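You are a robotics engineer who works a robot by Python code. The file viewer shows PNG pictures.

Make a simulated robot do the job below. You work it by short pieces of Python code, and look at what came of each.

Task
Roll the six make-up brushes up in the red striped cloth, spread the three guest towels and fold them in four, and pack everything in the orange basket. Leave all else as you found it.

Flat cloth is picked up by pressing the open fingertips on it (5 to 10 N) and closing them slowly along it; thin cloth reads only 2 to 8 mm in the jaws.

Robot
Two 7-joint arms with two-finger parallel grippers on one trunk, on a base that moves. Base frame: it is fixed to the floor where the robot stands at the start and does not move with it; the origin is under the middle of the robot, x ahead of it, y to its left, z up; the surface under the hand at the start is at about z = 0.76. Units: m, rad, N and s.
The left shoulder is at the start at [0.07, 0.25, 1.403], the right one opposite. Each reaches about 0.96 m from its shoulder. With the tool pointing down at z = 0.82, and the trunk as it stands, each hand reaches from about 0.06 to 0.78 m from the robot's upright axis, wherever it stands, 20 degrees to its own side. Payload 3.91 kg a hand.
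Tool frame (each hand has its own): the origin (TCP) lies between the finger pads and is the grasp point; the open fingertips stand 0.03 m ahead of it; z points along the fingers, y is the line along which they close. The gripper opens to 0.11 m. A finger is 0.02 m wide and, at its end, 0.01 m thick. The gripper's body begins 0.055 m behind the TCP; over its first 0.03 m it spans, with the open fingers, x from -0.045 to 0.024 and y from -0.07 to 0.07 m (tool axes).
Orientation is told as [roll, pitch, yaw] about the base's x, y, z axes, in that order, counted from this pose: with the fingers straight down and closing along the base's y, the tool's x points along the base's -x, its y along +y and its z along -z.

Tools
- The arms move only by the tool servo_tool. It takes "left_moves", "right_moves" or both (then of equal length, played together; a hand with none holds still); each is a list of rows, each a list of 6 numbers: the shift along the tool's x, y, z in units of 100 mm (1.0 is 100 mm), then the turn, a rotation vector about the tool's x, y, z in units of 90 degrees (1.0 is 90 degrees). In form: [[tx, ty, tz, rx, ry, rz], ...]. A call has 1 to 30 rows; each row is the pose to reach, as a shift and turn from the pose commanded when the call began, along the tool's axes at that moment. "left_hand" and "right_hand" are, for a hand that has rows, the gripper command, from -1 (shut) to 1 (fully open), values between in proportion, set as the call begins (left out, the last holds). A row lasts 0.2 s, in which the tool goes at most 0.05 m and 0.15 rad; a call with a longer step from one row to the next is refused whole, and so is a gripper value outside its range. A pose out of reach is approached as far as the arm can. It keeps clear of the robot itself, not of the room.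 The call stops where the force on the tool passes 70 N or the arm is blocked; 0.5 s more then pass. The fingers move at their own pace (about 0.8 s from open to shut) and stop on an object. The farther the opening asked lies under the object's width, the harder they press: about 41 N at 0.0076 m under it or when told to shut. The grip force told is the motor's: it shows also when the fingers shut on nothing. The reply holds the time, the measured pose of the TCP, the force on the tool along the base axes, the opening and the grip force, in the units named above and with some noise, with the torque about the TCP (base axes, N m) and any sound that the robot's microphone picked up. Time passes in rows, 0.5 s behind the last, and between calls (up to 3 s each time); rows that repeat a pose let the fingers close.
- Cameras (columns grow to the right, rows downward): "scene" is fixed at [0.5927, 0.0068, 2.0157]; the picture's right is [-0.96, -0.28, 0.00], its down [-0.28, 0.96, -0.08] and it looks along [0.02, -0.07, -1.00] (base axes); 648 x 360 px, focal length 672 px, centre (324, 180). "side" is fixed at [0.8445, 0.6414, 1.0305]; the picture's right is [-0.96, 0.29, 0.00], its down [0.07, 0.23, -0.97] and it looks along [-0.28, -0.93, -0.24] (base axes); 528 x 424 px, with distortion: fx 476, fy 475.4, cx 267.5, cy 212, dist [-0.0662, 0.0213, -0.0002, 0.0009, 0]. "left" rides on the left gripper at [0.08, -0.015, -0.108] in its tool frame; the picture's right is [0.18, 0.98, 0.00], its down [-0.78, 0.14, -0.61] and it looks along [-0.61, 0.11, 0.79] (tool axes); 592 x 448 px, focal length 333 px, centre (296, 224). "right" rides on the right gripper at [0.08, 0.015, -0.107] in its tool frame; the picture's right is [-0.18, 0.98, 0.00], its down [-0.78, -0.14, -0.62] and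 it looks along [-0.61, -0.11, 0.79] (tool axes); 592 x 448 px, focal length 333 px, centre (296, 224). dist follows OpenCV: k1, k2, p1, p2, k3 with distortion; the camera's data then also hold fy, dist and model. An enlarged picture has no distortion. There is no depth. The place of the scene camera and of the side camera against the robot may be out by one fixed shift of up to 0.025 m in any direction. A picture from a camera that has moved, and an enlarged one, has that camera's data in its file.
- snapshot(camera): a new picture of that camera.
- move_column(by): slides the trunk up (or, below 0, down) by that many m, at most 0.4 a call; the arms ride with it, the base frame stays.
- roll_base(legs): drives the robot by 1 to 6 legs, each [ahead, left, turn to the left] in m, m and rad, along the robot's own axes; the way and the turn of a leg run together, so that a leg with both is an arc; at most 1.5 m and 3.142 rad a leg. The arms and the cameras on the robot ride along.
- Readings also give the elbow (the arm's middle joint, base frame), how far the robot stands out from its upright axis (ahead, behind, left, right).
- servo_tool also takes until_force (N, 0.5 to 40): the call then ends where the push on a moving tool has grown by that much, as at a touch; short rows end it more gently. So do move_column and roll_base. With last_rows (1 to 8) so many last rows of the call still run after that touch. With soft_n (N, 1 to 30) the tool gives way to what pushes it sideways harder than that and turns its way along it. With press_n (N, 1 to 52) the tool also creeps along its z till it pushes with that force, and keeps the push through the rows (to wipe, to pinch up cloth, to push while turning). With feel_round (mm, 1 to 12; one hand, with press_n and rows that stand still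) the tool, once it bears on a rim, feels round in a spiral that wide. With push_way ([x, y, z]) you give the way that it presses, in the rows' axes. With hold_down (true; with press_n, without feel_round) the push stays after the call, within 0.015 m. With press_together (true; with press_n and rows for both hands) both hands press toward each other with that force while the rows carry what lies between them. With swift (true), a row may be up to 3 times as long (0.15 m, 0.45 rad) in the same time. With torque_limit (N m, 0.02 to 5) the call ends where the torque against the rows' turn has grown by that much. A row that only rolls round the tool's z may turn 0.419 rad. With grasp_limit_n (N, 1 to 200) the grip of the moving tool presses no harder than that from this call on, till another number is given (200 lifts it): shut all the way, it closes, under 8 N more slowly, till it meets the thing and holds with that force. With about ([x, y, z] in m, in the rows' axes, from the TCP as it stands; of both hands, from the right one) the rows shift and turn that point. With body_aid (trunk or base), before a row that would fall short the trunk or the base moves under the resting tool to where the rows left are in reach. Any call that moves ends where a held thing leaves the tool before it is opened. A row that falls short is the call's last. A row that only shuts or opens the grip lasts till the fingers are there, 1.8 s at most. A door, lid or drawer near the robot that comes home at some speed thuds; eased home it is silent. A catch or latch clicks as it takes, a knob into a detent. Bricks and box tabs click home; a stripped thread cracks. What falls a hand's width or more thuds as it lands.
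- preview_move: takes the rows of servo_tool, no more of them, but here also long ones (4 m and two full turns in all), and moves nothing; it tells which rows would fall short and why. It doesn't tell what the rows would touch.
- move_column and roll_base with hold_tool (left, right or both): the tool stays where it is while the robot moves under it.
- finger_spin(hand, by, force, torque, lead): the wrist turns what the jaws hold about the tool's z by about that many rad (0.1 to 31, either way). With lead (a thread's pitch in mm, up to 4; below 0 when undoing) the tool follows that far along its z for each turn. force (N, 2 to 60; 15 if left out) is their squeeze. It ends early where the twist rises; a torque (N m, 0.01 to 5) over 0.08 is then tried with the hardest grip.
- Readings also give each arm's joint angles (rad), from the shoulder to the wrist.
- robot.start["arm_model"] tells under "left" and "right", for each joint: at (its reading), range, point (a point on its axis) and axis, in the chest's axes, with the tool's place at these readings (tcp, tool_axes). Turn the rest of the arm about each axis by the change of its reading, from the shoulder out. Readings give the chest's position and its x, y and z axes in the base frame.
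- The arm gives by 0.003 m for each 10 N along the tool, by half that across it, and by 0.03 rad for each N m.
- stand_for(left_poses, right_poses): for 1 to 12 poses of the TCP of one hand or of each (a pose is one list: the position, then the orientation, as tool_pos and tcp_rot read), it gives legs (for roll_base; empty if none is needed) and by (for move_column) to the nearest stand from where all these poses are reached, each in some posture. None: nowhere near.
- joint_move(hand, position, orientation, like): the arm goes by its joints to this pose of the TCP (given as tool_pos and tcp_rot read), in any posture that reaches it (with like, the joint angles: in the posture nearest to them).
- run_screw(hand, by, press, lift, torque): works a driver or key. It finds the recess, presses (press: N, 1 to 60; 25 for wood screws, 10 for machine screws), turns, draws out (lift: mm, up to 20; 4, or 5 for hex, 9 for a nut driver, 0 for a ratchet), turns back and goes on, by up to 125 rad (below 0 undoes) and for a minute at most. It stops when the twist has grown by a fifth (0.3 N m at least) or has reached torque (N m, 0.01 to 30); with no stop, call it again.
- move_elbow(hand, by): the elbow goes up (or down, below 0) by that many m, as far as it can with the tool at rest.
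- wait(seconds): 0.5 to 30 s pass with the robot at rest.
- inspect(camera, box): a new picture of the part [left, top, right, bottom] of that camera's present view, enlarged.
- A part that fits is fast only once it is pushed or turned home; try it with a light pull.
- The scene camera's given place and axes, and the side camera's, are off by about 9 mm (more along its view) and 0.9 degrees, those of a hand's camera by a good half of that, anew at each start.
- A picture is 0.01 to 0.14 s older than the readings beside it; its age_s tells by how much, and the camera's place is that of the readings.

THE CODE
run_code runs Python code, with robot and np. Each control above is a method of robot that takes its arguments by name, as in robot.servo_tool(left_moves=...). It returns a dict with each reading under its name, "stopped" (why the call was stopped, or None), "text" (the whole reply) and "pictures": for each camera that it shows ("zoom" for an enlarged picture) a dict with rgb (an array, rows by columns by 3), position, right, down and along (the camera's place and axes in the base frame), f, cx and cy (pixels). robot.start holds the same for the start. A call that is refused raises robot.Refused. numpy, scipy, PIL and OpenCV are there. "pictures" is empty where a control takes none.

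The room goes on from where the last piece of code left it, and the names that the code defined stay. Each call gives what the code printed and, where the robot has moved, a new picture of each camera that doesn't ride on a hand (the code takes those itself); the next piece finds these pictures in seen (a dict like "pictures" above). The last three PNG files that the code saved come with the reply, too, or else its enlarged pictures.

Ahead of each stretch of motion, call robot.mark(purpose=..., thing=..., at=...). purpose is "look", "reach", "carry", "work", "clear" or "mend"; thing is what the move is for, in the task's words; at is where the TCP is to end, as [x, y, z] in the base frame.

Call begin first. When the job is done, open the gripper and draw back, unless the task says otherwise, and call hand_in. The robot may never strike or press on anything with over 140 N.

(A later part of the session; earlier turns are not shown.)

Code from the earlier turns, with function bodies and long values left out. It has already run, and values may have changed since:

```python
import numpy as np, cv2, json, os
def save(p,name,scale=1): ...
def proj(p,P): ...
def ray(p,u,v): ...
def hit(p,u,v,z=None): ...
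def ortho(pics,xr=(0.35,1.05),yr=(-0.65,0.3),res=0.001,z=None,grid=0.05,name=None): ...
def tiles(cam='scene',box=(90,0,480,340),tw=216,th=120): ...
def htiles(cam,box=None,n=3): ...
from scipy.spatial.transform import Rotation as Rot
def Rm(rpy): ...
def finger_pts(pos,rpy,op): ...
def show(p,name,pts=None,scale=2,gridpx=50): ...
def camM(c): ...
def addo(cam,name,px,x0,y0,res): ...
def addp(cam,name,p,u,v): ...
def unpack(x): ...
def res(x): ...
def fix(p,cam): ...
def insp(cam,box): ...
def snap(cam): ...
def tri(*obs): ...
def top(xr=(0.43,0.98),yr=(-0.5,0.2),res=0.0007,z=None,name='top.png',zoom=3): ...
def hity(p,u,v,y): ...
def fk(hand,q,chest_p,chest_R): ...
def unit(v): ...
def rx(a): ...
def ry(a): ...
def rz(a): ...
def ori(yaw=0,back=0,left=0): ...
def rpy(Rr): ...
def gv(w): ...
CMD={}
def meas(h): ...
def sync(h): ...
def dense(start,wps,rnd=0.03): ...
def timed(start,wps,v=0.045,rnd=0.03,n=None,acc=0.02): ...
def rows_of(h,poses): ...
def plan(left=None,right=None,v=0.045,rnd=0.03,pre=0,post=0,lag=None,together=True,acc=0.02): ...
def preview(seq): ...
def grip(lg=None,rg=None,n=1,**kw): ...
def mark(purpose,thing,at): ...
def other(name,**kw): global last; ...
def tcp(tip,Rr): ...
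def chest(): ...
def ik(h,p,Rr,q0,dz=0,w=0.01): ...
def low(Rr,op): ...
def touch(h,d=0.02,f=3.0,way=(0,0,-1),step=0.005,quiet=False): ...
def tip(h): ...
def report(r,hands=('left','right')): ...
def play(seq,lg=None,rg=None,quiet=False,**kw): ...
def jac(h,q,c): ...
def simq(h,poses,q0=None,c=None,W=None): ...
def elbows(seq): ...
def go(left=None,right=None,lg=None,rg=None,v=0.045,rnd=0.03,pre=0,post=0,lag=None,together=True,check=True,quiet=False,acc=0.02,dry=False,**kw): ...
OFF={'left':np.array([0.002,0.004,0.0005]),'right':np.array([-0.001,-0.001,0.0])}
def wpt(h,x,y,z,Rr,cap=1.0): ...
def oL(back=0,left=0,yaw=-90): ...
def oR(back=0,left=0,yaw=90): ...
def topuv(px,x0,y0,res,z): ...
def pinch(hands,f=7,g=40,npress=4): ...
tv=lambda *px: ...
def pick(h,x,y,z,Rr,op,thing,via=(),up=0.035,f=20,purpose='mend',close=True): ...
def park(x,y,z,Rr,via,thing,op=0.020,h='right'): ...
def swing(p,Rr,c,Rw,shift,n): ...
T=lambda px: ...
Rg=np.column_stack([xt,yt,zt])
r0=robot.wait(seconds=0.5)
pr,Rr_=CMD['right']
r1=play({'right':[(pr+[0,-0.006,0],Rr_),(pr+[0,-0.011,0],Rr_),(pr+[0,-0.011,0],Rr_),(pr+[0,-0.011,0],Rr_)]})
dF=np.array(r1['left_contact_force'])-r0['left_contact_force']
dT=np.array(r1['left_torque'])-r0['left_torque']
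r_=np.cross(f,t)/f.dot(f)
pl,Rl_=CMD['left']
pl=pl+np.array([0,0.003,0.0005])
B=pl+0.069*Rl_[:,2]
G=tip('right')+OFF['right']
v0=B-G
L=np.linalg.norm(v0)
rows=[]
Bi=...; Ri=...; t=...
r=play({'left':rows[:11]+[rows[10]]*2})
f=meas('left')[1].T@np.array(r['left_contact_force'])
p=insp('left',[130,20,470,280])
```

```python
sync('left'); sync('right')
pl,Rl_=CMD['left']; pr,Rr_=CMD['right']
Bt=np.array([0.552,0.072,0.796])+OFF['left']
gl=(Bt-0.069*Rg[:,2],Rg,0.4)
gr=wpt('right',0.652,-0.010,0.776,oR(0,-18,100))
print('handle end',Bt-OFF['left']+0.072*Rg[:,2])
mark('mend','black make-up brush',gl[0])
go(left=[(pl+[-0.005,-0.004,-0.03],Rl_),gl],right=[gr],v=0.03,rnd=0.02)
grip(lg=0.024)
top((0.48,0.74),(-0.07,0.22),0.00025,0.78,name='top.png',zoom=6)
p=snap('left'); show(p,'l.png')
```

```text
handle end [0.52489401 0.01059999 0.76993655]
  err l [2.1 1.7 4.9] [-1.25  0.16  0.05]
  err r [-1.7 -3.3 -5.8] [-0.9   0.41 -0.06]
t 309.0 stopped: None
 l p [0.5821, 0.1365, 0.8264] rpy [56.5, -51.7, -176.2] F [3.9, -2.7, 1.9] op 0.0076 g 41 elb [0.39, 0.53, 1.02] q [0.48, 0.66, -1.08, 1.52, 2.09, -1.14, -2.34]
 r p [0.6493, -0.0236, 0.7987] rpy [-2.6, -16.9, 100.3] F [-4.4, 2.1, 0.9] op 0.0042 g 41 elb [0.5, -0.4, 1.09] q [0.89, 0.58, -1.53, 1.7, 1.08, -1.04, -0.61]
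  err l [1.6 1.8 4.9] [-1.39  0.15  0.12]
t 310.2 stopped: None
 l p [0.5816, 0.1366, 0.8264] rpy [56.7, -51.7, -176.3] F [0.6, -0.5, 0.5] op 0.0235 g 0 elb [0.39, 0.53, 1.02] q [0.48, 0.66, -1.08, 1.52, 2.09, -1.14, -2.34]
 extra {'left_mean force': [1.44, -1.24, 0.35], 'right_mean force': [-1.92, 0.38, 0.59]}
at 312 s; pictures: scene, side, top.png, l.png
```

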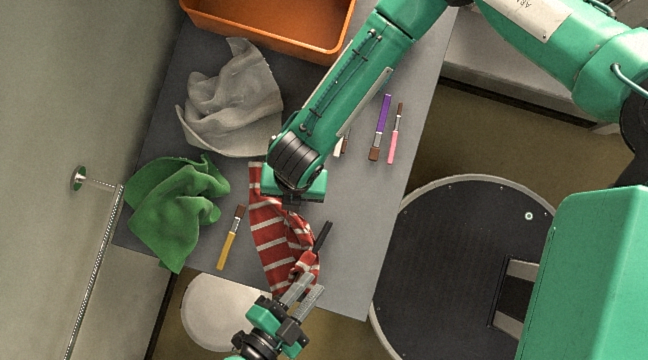

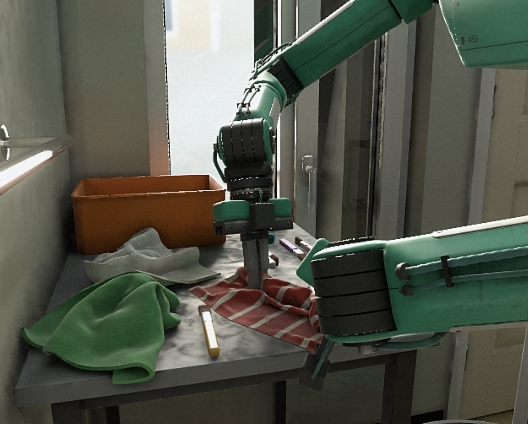

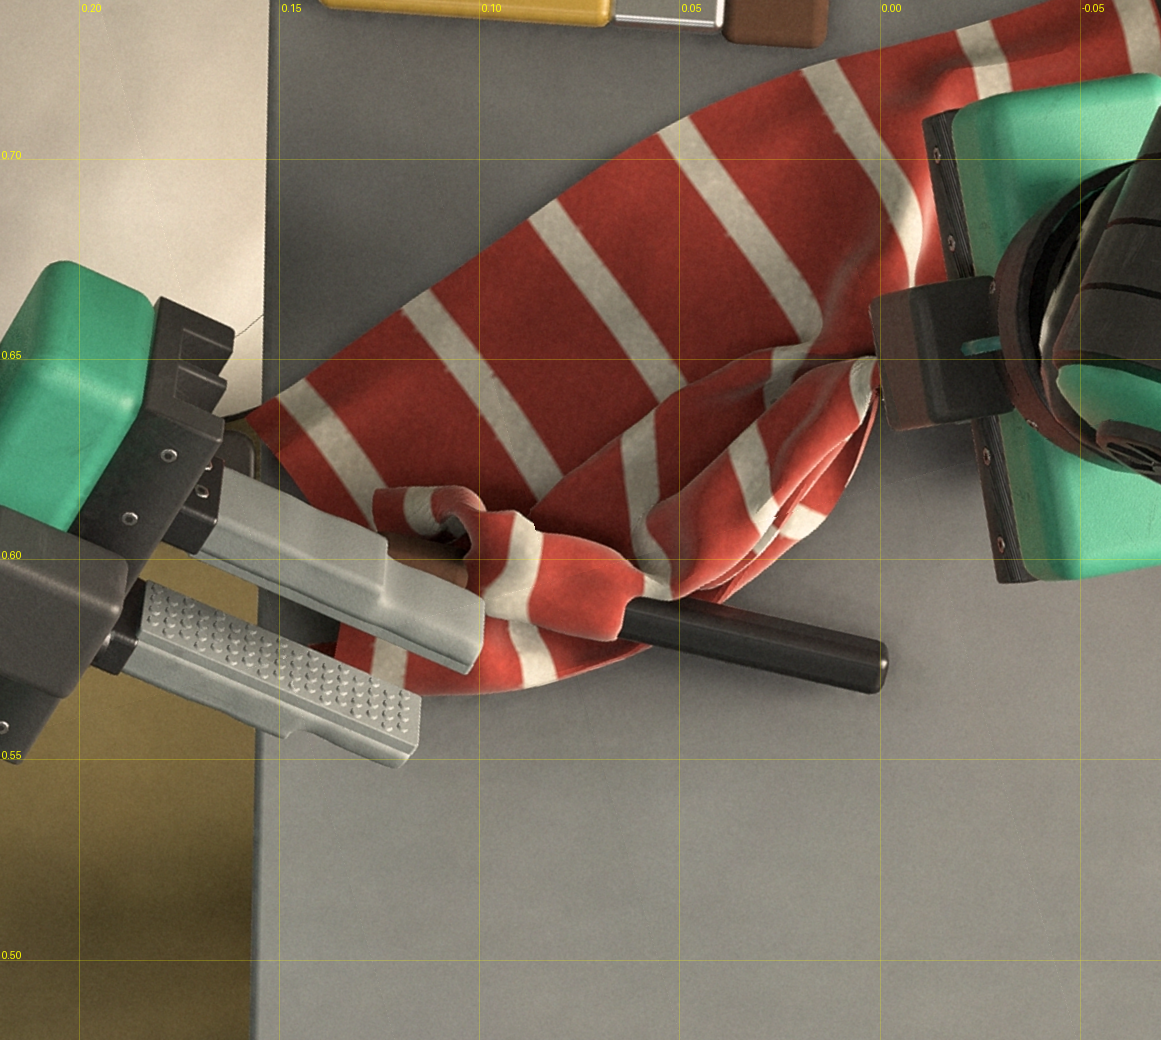

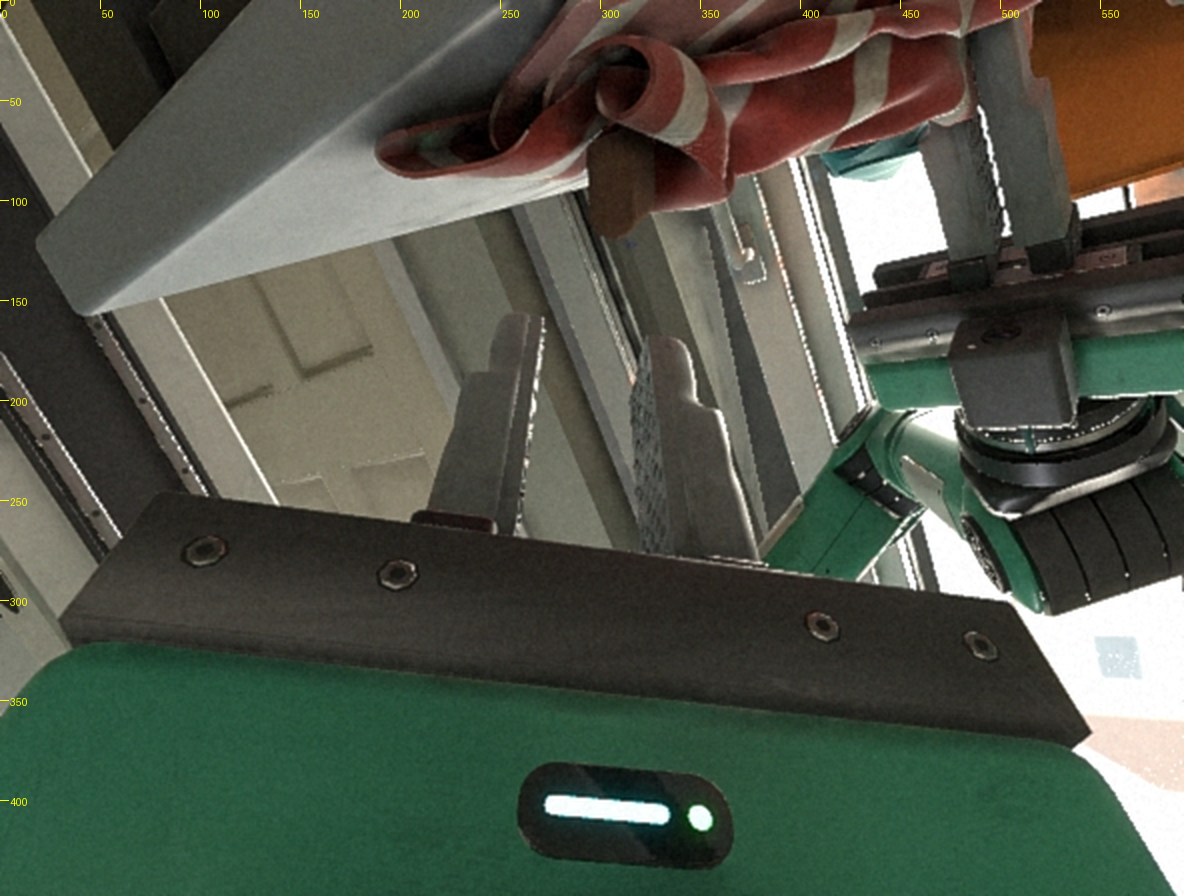

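```python
sync('left'); sync('right')
pl,Rl_=CMD['left']
Bc=np.array([0.588,0.071])
def hp(ang,d,z,lean):
    h=np.array([-np.sin(np.radians(ang)),-np.cos(np.radians(ang))]); q=Bc+d*h
    Rr=rz(-ang)@oL(0,lean); return wpt('left',q[0],q[1],z,Rr,0.5)
s0=hp(11.5,0.052,0.7695,38)
W1=[(pl+[0,-0.005,0.03],Rl_),(s0[0]+[0,0.012,0.04],s0[1]),s0]
W2=[hp(32,0.050,0.769,30),hp(52,0.042,0.768,18),hp(54,0.026,0.768,10)]
go(left=W1+W2,dry=True,rnd=0.01)
```

```text
24 every row is in reach {'left': {'ymin': np.float64(0.435), 'ymax': np.float64(0.543), 'zmin': np.float64(1.021), 'end': array([0.54, 0.43, 1.08]), 'q': array([ 0.95,  0.39, -1.68,  1.72,  1.09, -1.26, -1.12]), 'margin': array([1.65, 0.79, 0.89, 0.72, 0.77, 0.74, 0.69])}}
at 312 s; pictures: scene, side
```

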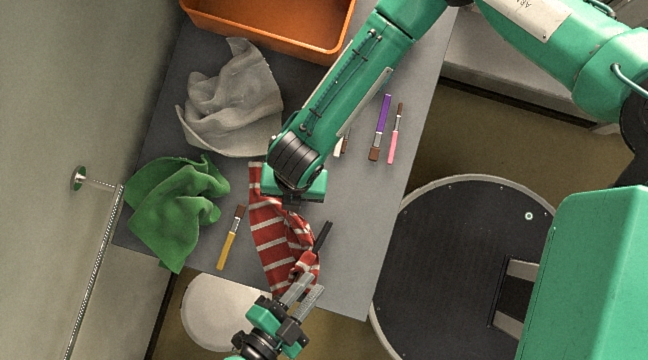

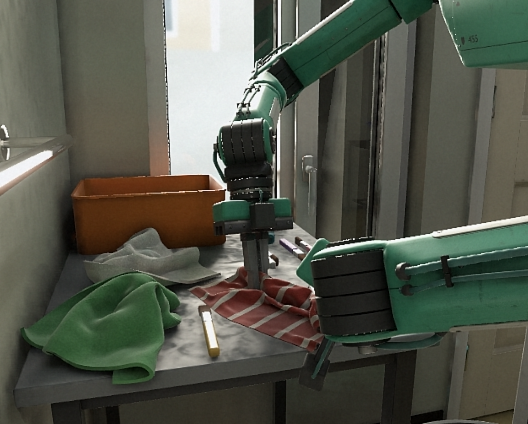

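```python
mark('mend','black make-up brush',s0[0])
go(left=W1,rnd=0.012,lg=0.021)
p=snap('left'); show(p,'l.png')
p=insp('side',[220,240,380,360]); show(p,'side.png',scale=2)
```

```text
err l [-1.9 -0.  -2.4] [ 0.51  0.4  -0.82]
t 314.3 stopped: None
 l p [0.5814, 0.0421, 0.7912] rpy [-0.6, -37.6, -101.9] F [0.4, -0.5, 0.5] op 0.0207 g 0 elb [0.46, 0.48, 1.03] q [0.69, 0.53, -1.41, 1.7, 1.24, -0.86, -0.8]
at 314 s; pictures: scene, side, l.png, side.png
```

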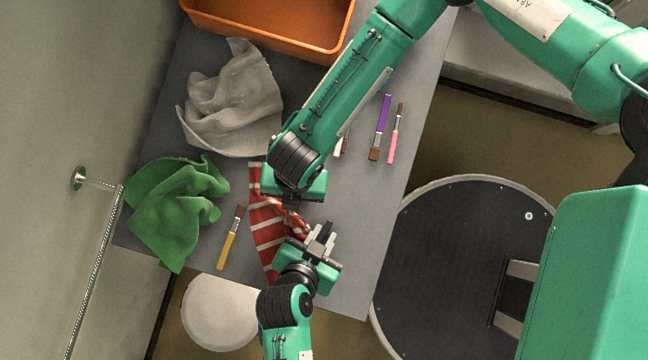

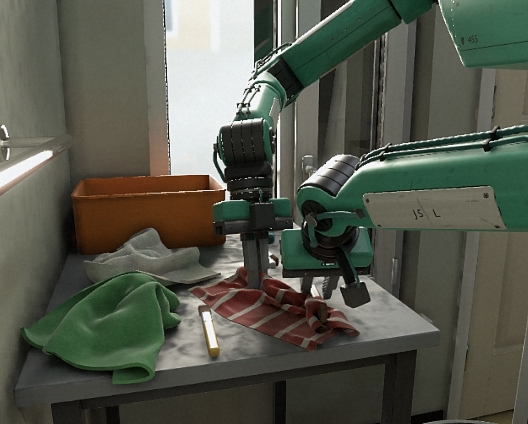

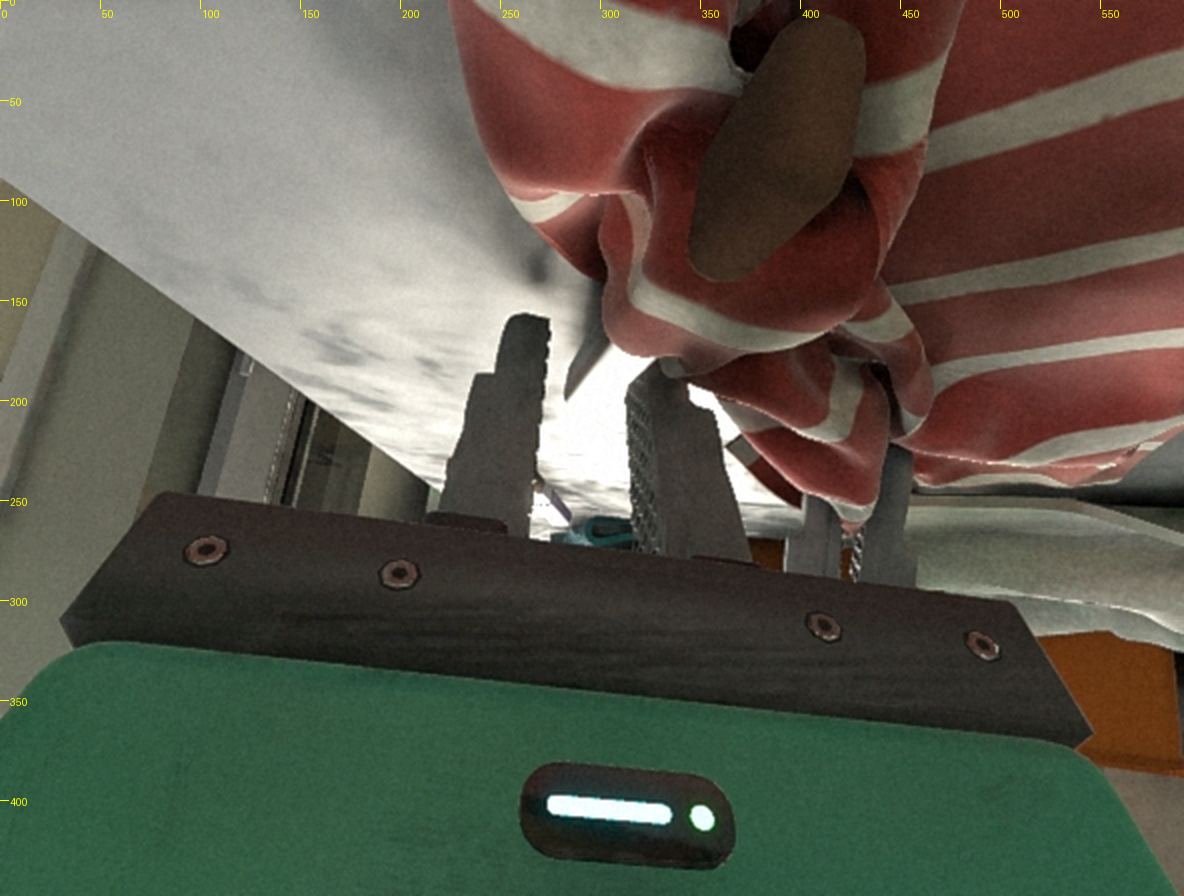

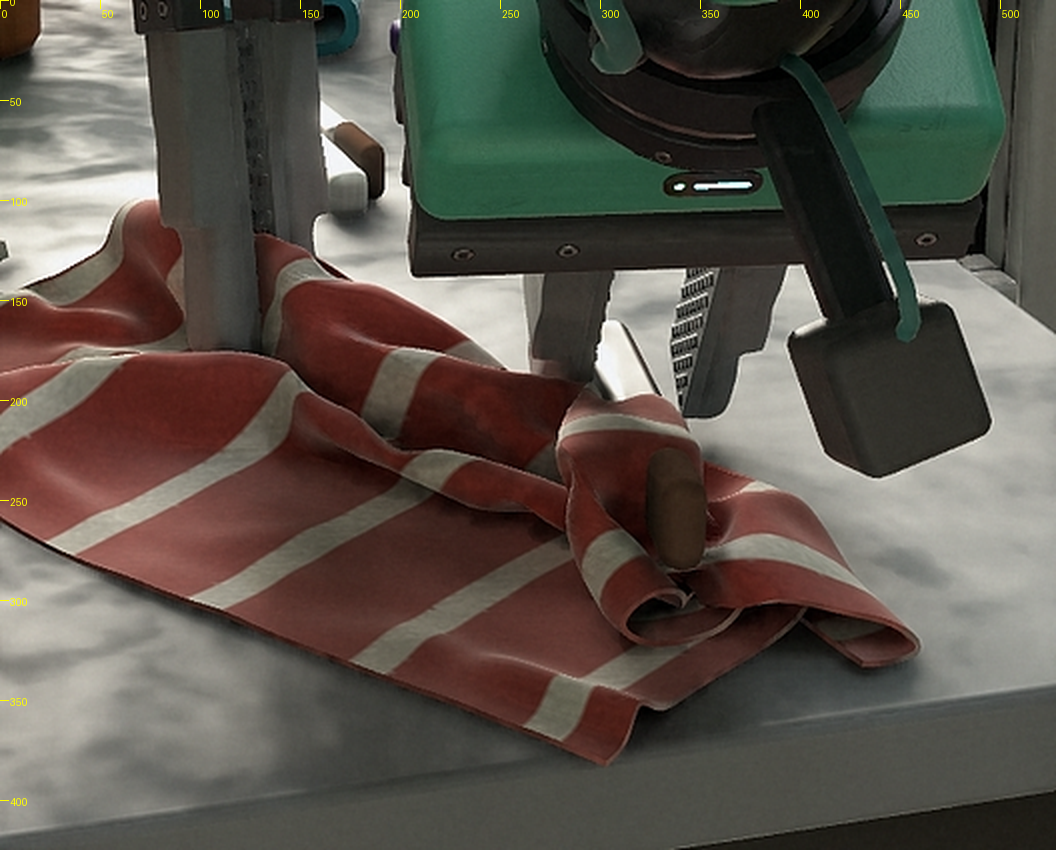

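```python
mark('mend','black make-up brush',W2[-1][0])
go(left=W2,rnd=0.006,v=0.02)
p=snap('left'); show(p,'l.png')
p=insp('side',[220,240,380,360]); show(p,'side.png',scale=2)
top((0.48,0.74),(-0.07,0.22),0.00025,0.78,name='top.png',zoom=6)
```

```text
err l [0.3 0.9 1.1] [ 0.39  0.52 -0.61]
t 318.4 stopped: None
 l p [0.5735, 0.0637, 0.7991] rpy [-0.6, -10.2, -144.5] F [-0.1, -0.3, 0.0] op 0.0207 g 1 elb [0.53, 0.43, 1.08] q [0.94, 0.39, -1.67, 1.73, 1.1, -1.28, -1.13]
at 323 s; pictures: scene, side, l.png, side.png, top.png
```

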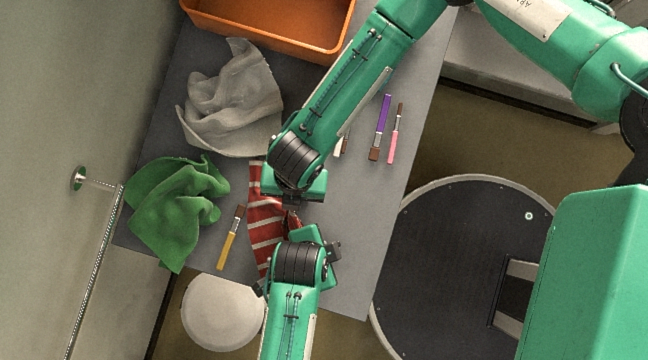

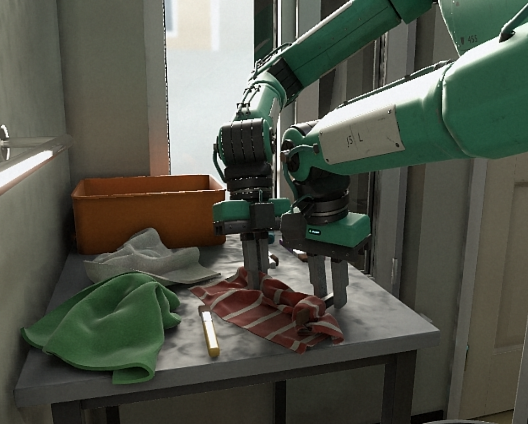

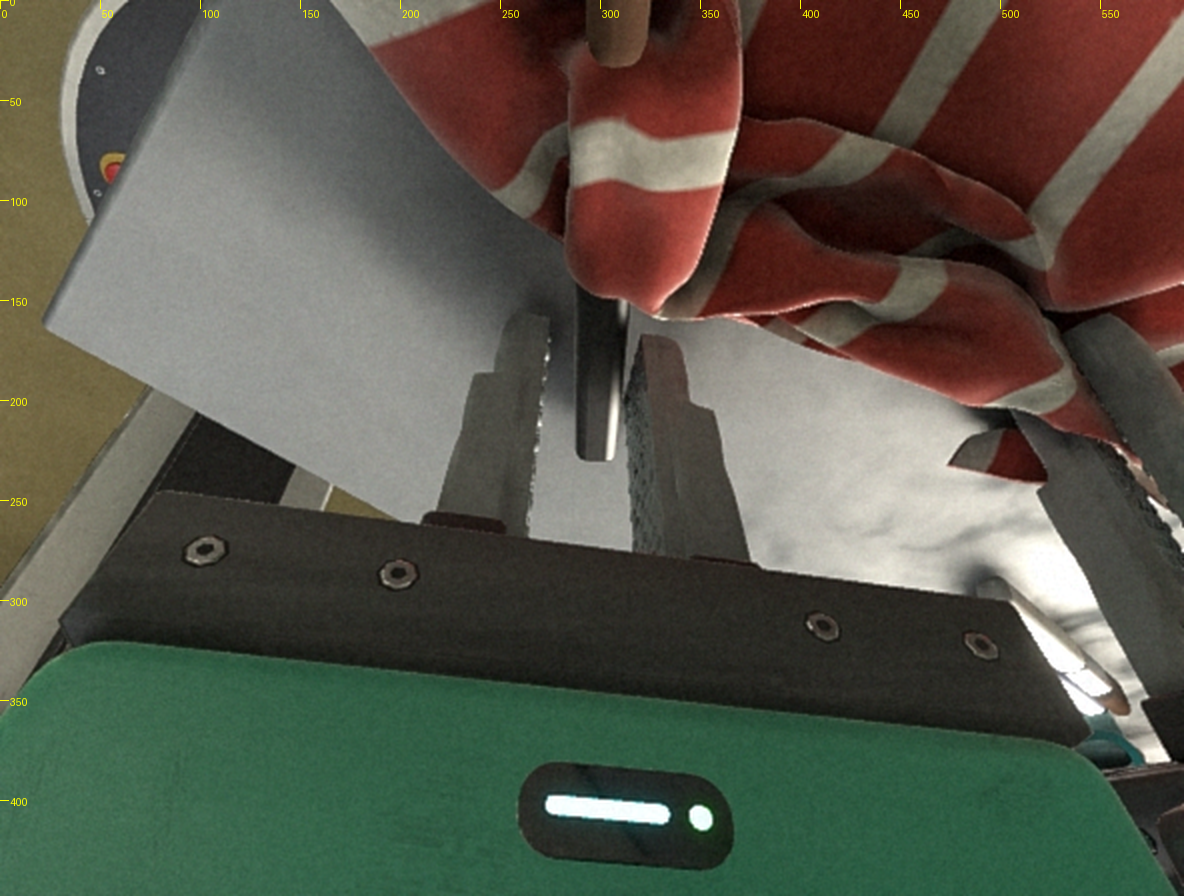

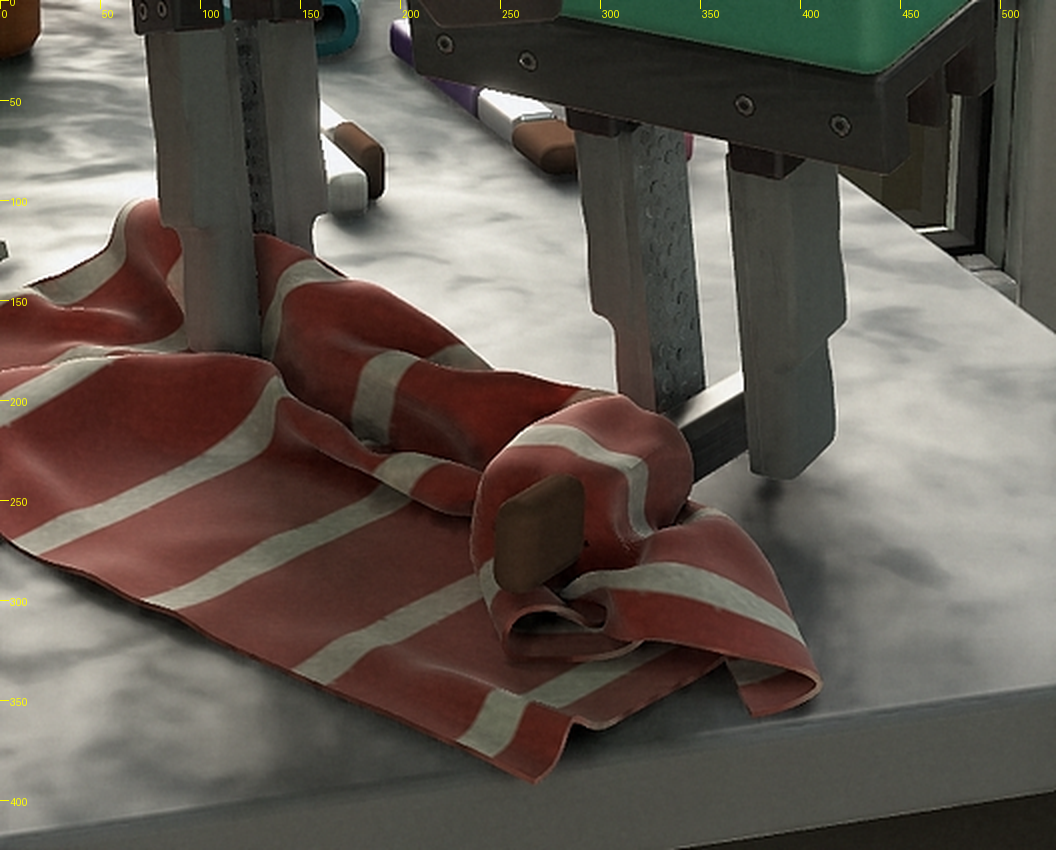

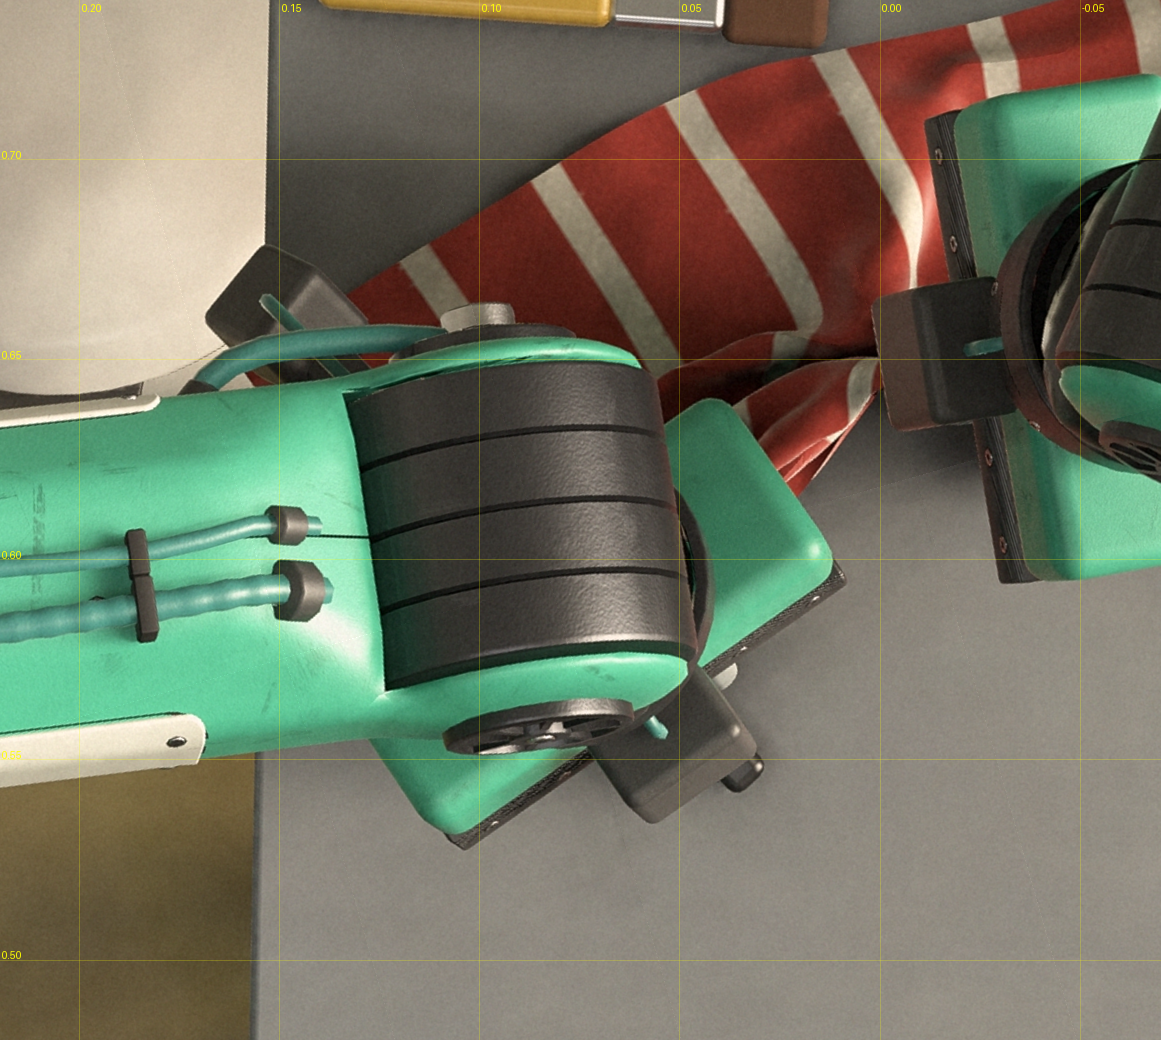

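```python
pl,Rl_=CMD['left']
hd=np.array([np.sin(np.radians(50)),np.cos(np.radians(50)),0])
play({'left':[(pl+hd*0.007+[0,0,0.001],Rl_),(pl+hd*0.013+[0,0,0.001],Rl_)]},quiet=True)
grip(lg=0,grasp_limit_n=200,n=2)
sync('left'); pl,Rl_=CMD['left']
u=np.array([-0.55,0.82,0.15]); u/=np.linalg.norm(u)
rows=[(pl+u*0.005*(i+1),Rl_) for i in range(13)]
mark('mend','black make-up brush',rows[-1][0])
r=play({'left':rows},until_force=24)
print(r['right_contact_force'],r['right_opening'],r['left_torque'])
p=snap('left'); show(p,'l.png')
p=insp('side',[220,240,420,380]); show(p,'side.png',scale=2)
```

```text
err l [ 0.  -0.8  0.1] [ 0.53  0.13 -0.59]
t 327.9 stopped: None
 l p [0.5828, 0.0714, 0.8002] rpy [-0.5, -9.8, -144.5] F [-0.1, -0.3, 0.0] op 0.0106 g 41 elb [0.54, 0.44, 1.08] q [0.95, 0.41, -1.67, 1.72, 1.1, -1.28, -1.15]
 extra {'left_mean force': [-0.11, -0.35, 0.01], 'right_mean force': [-1.03, -0.02, 0.56]}
  err l [ 3.4 -4.2  1.4] [-1.53 -0.77 -1.94]
t 331.0 stopped: None
 l p [0.5504, 0.1206, 0.8114] rpy [1.2, -10.0, -146.7] F [11.8, -20.4, -1.5] op 0.0146 g 41 elb [0.52, 0.49, 1.1] q [0.96, 0.55, -1.7, 1.89, 1.06, -1.25, -1.14]
[-12.3, 34.2, 2.0] 0.0039 [-0.43, -0.18, -1.0]
at 333 s; pictures: scene, side, l.png, side.png
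```

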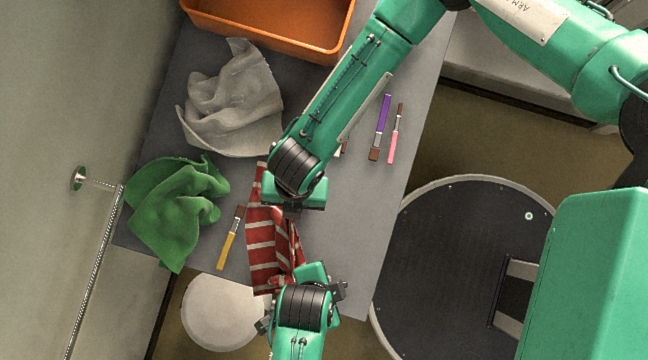

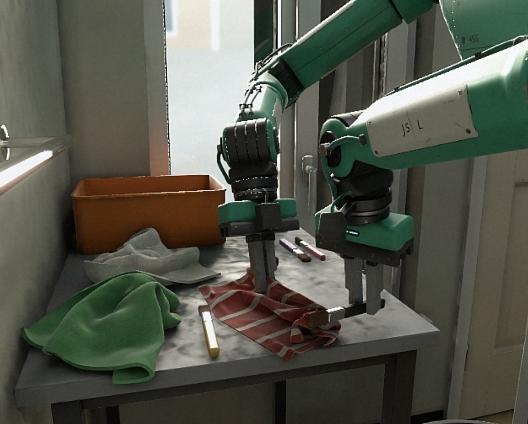

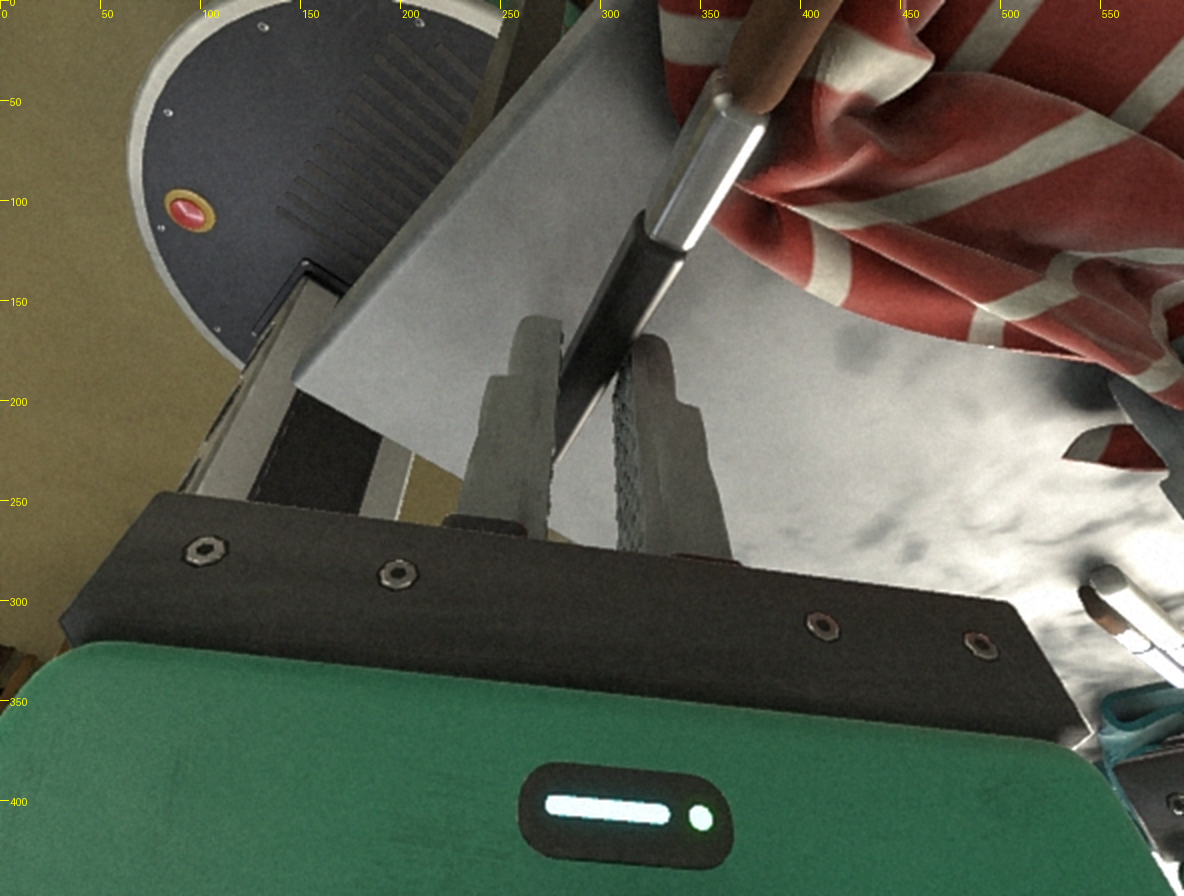

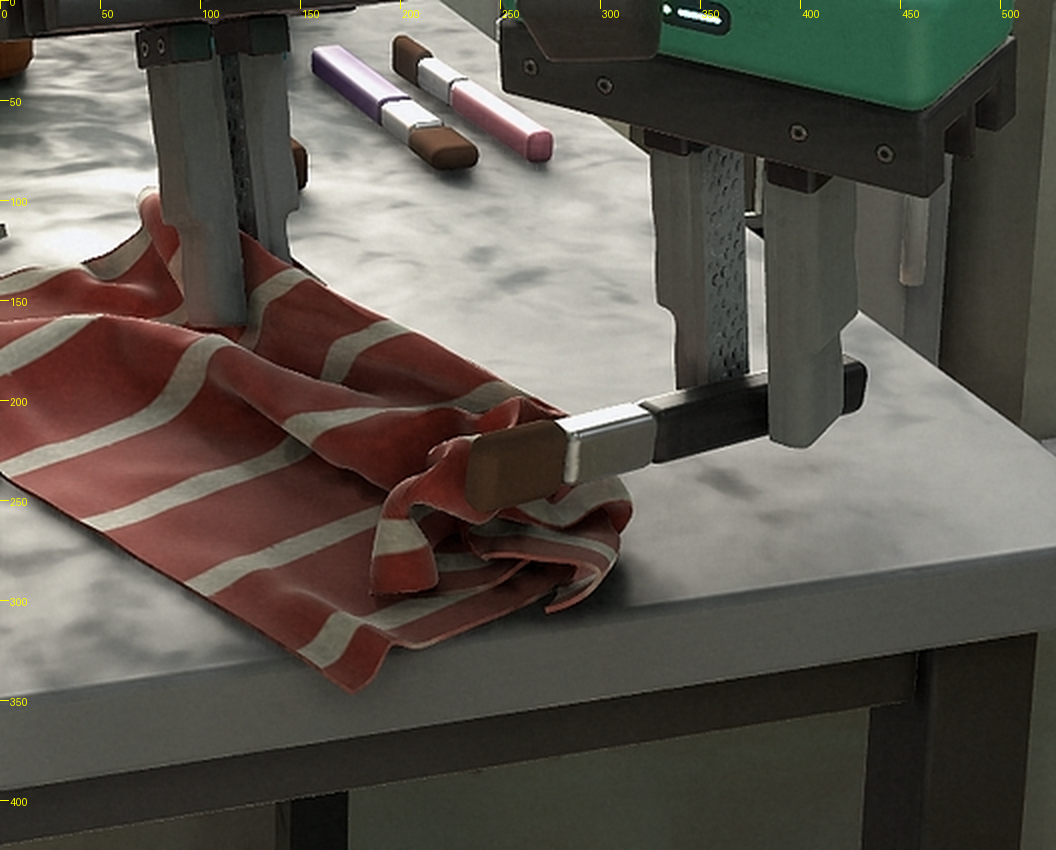

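```python
r=robot.wait(seconds=0.5); last=r; sync('left'); sync('right'); report(r,('left','right'))
ps=insp('side',[220,240,420,380]); pl_=snap('left')
show(ps,'side.png',scale=2); show(pl_,'l.png')
top((0.46,0.78),(-0.14,0.22),0.00035,0.78,name='top.png',zoom=6)
```

```text
t 336.5 stopped: None
 l p [0.5502, 0.1201, 0.8114] rpy [1.1, -10.0, -146.7] F [11.1, -20.3, -1.3] op 0.0146 g 41 elb [0.52, 0.49, 1.1] q [0.96, 0.55, -1.7, 1.89, 1.06, -1.25, -1.14]
 r p [0.645, -0.0102, 0.8003] rpy [-2.7, -18.7, 100.9] F [-11.6, 33.0, 1.9] op 0.0039 g 41 elb [0.5, -0.4, 1.08] q [0.88, 0.57, -1.53, 1.7, 1.09, -1.03, -0.61]
 extra {'left_mean force': [11.14, -20.37, -1.34], 'right_mean force': [-11.68, 33.31, 2.01]}
at 343 s; pictures: scene, side, side.png, l.png, top.png
```

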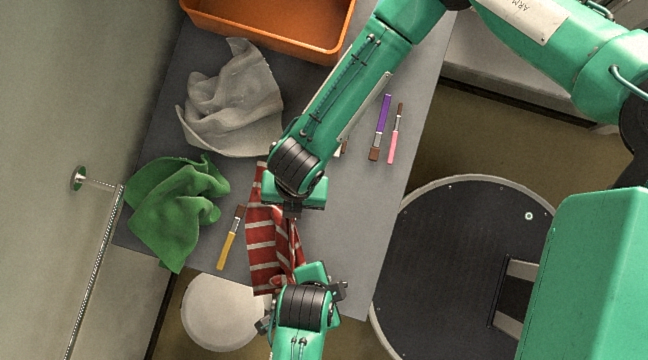

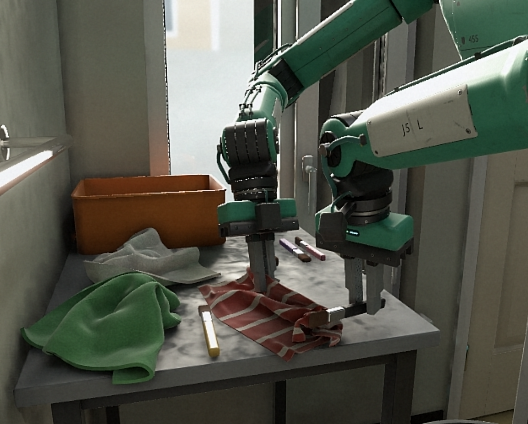

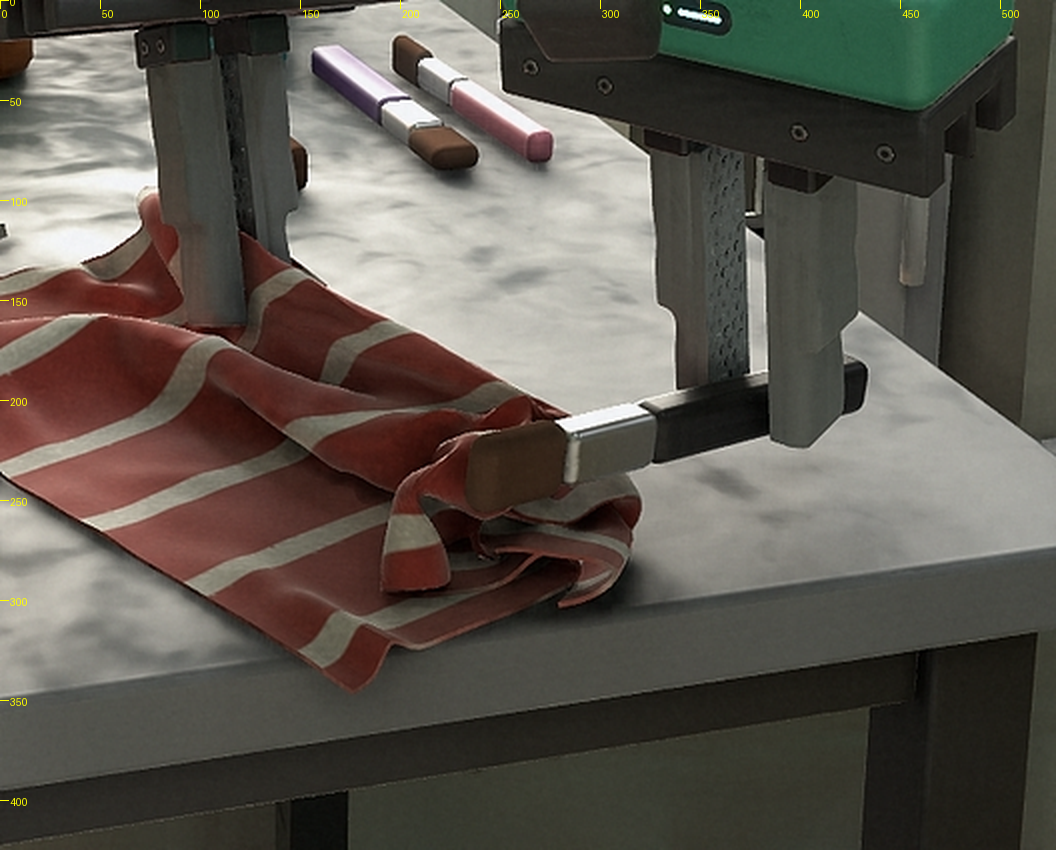

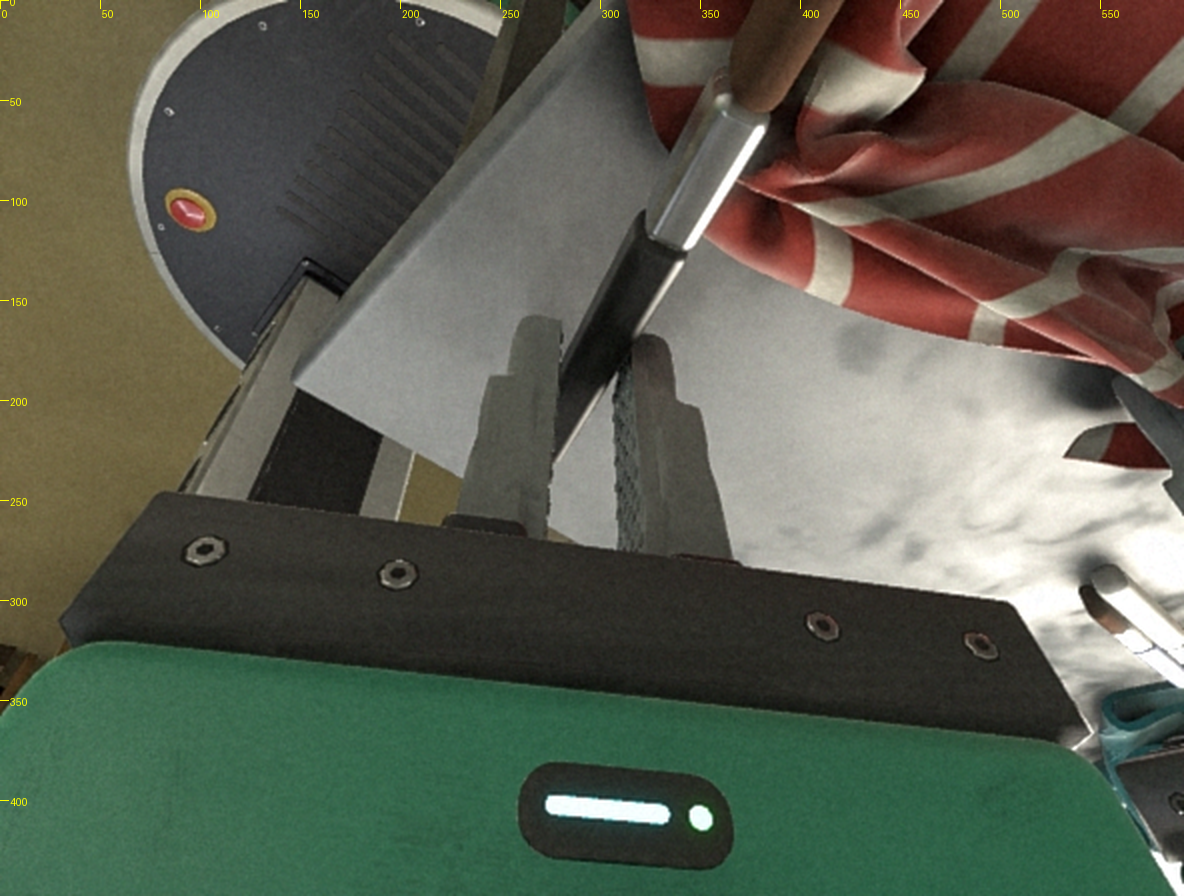

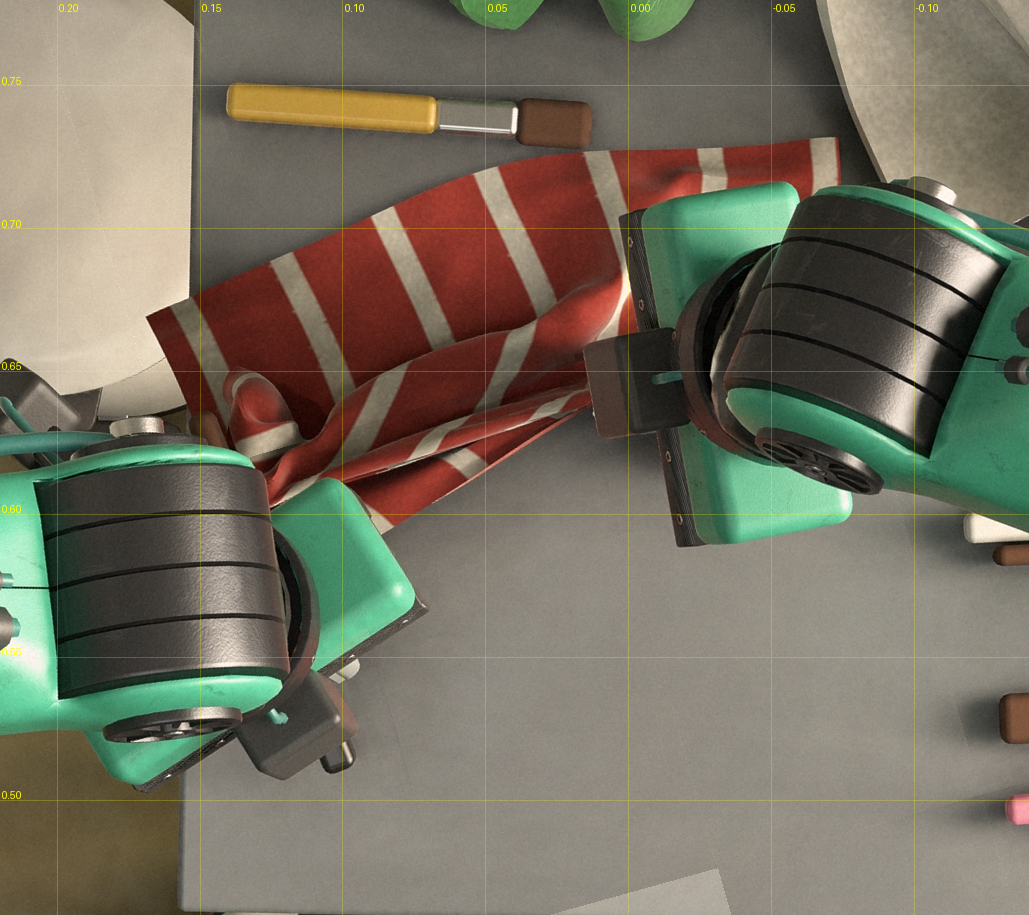

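```python
p=insp('left',[300,20,440,140]); show(p,'l.png')
p=insp('right',[200,150,400,300]); show(p,'r.png')
p=insp('side',[295,295,365,345]); show(p,'side.png',scale=2)
```

```text
at 348 s; pictures: l.png, r.png, side.png
```

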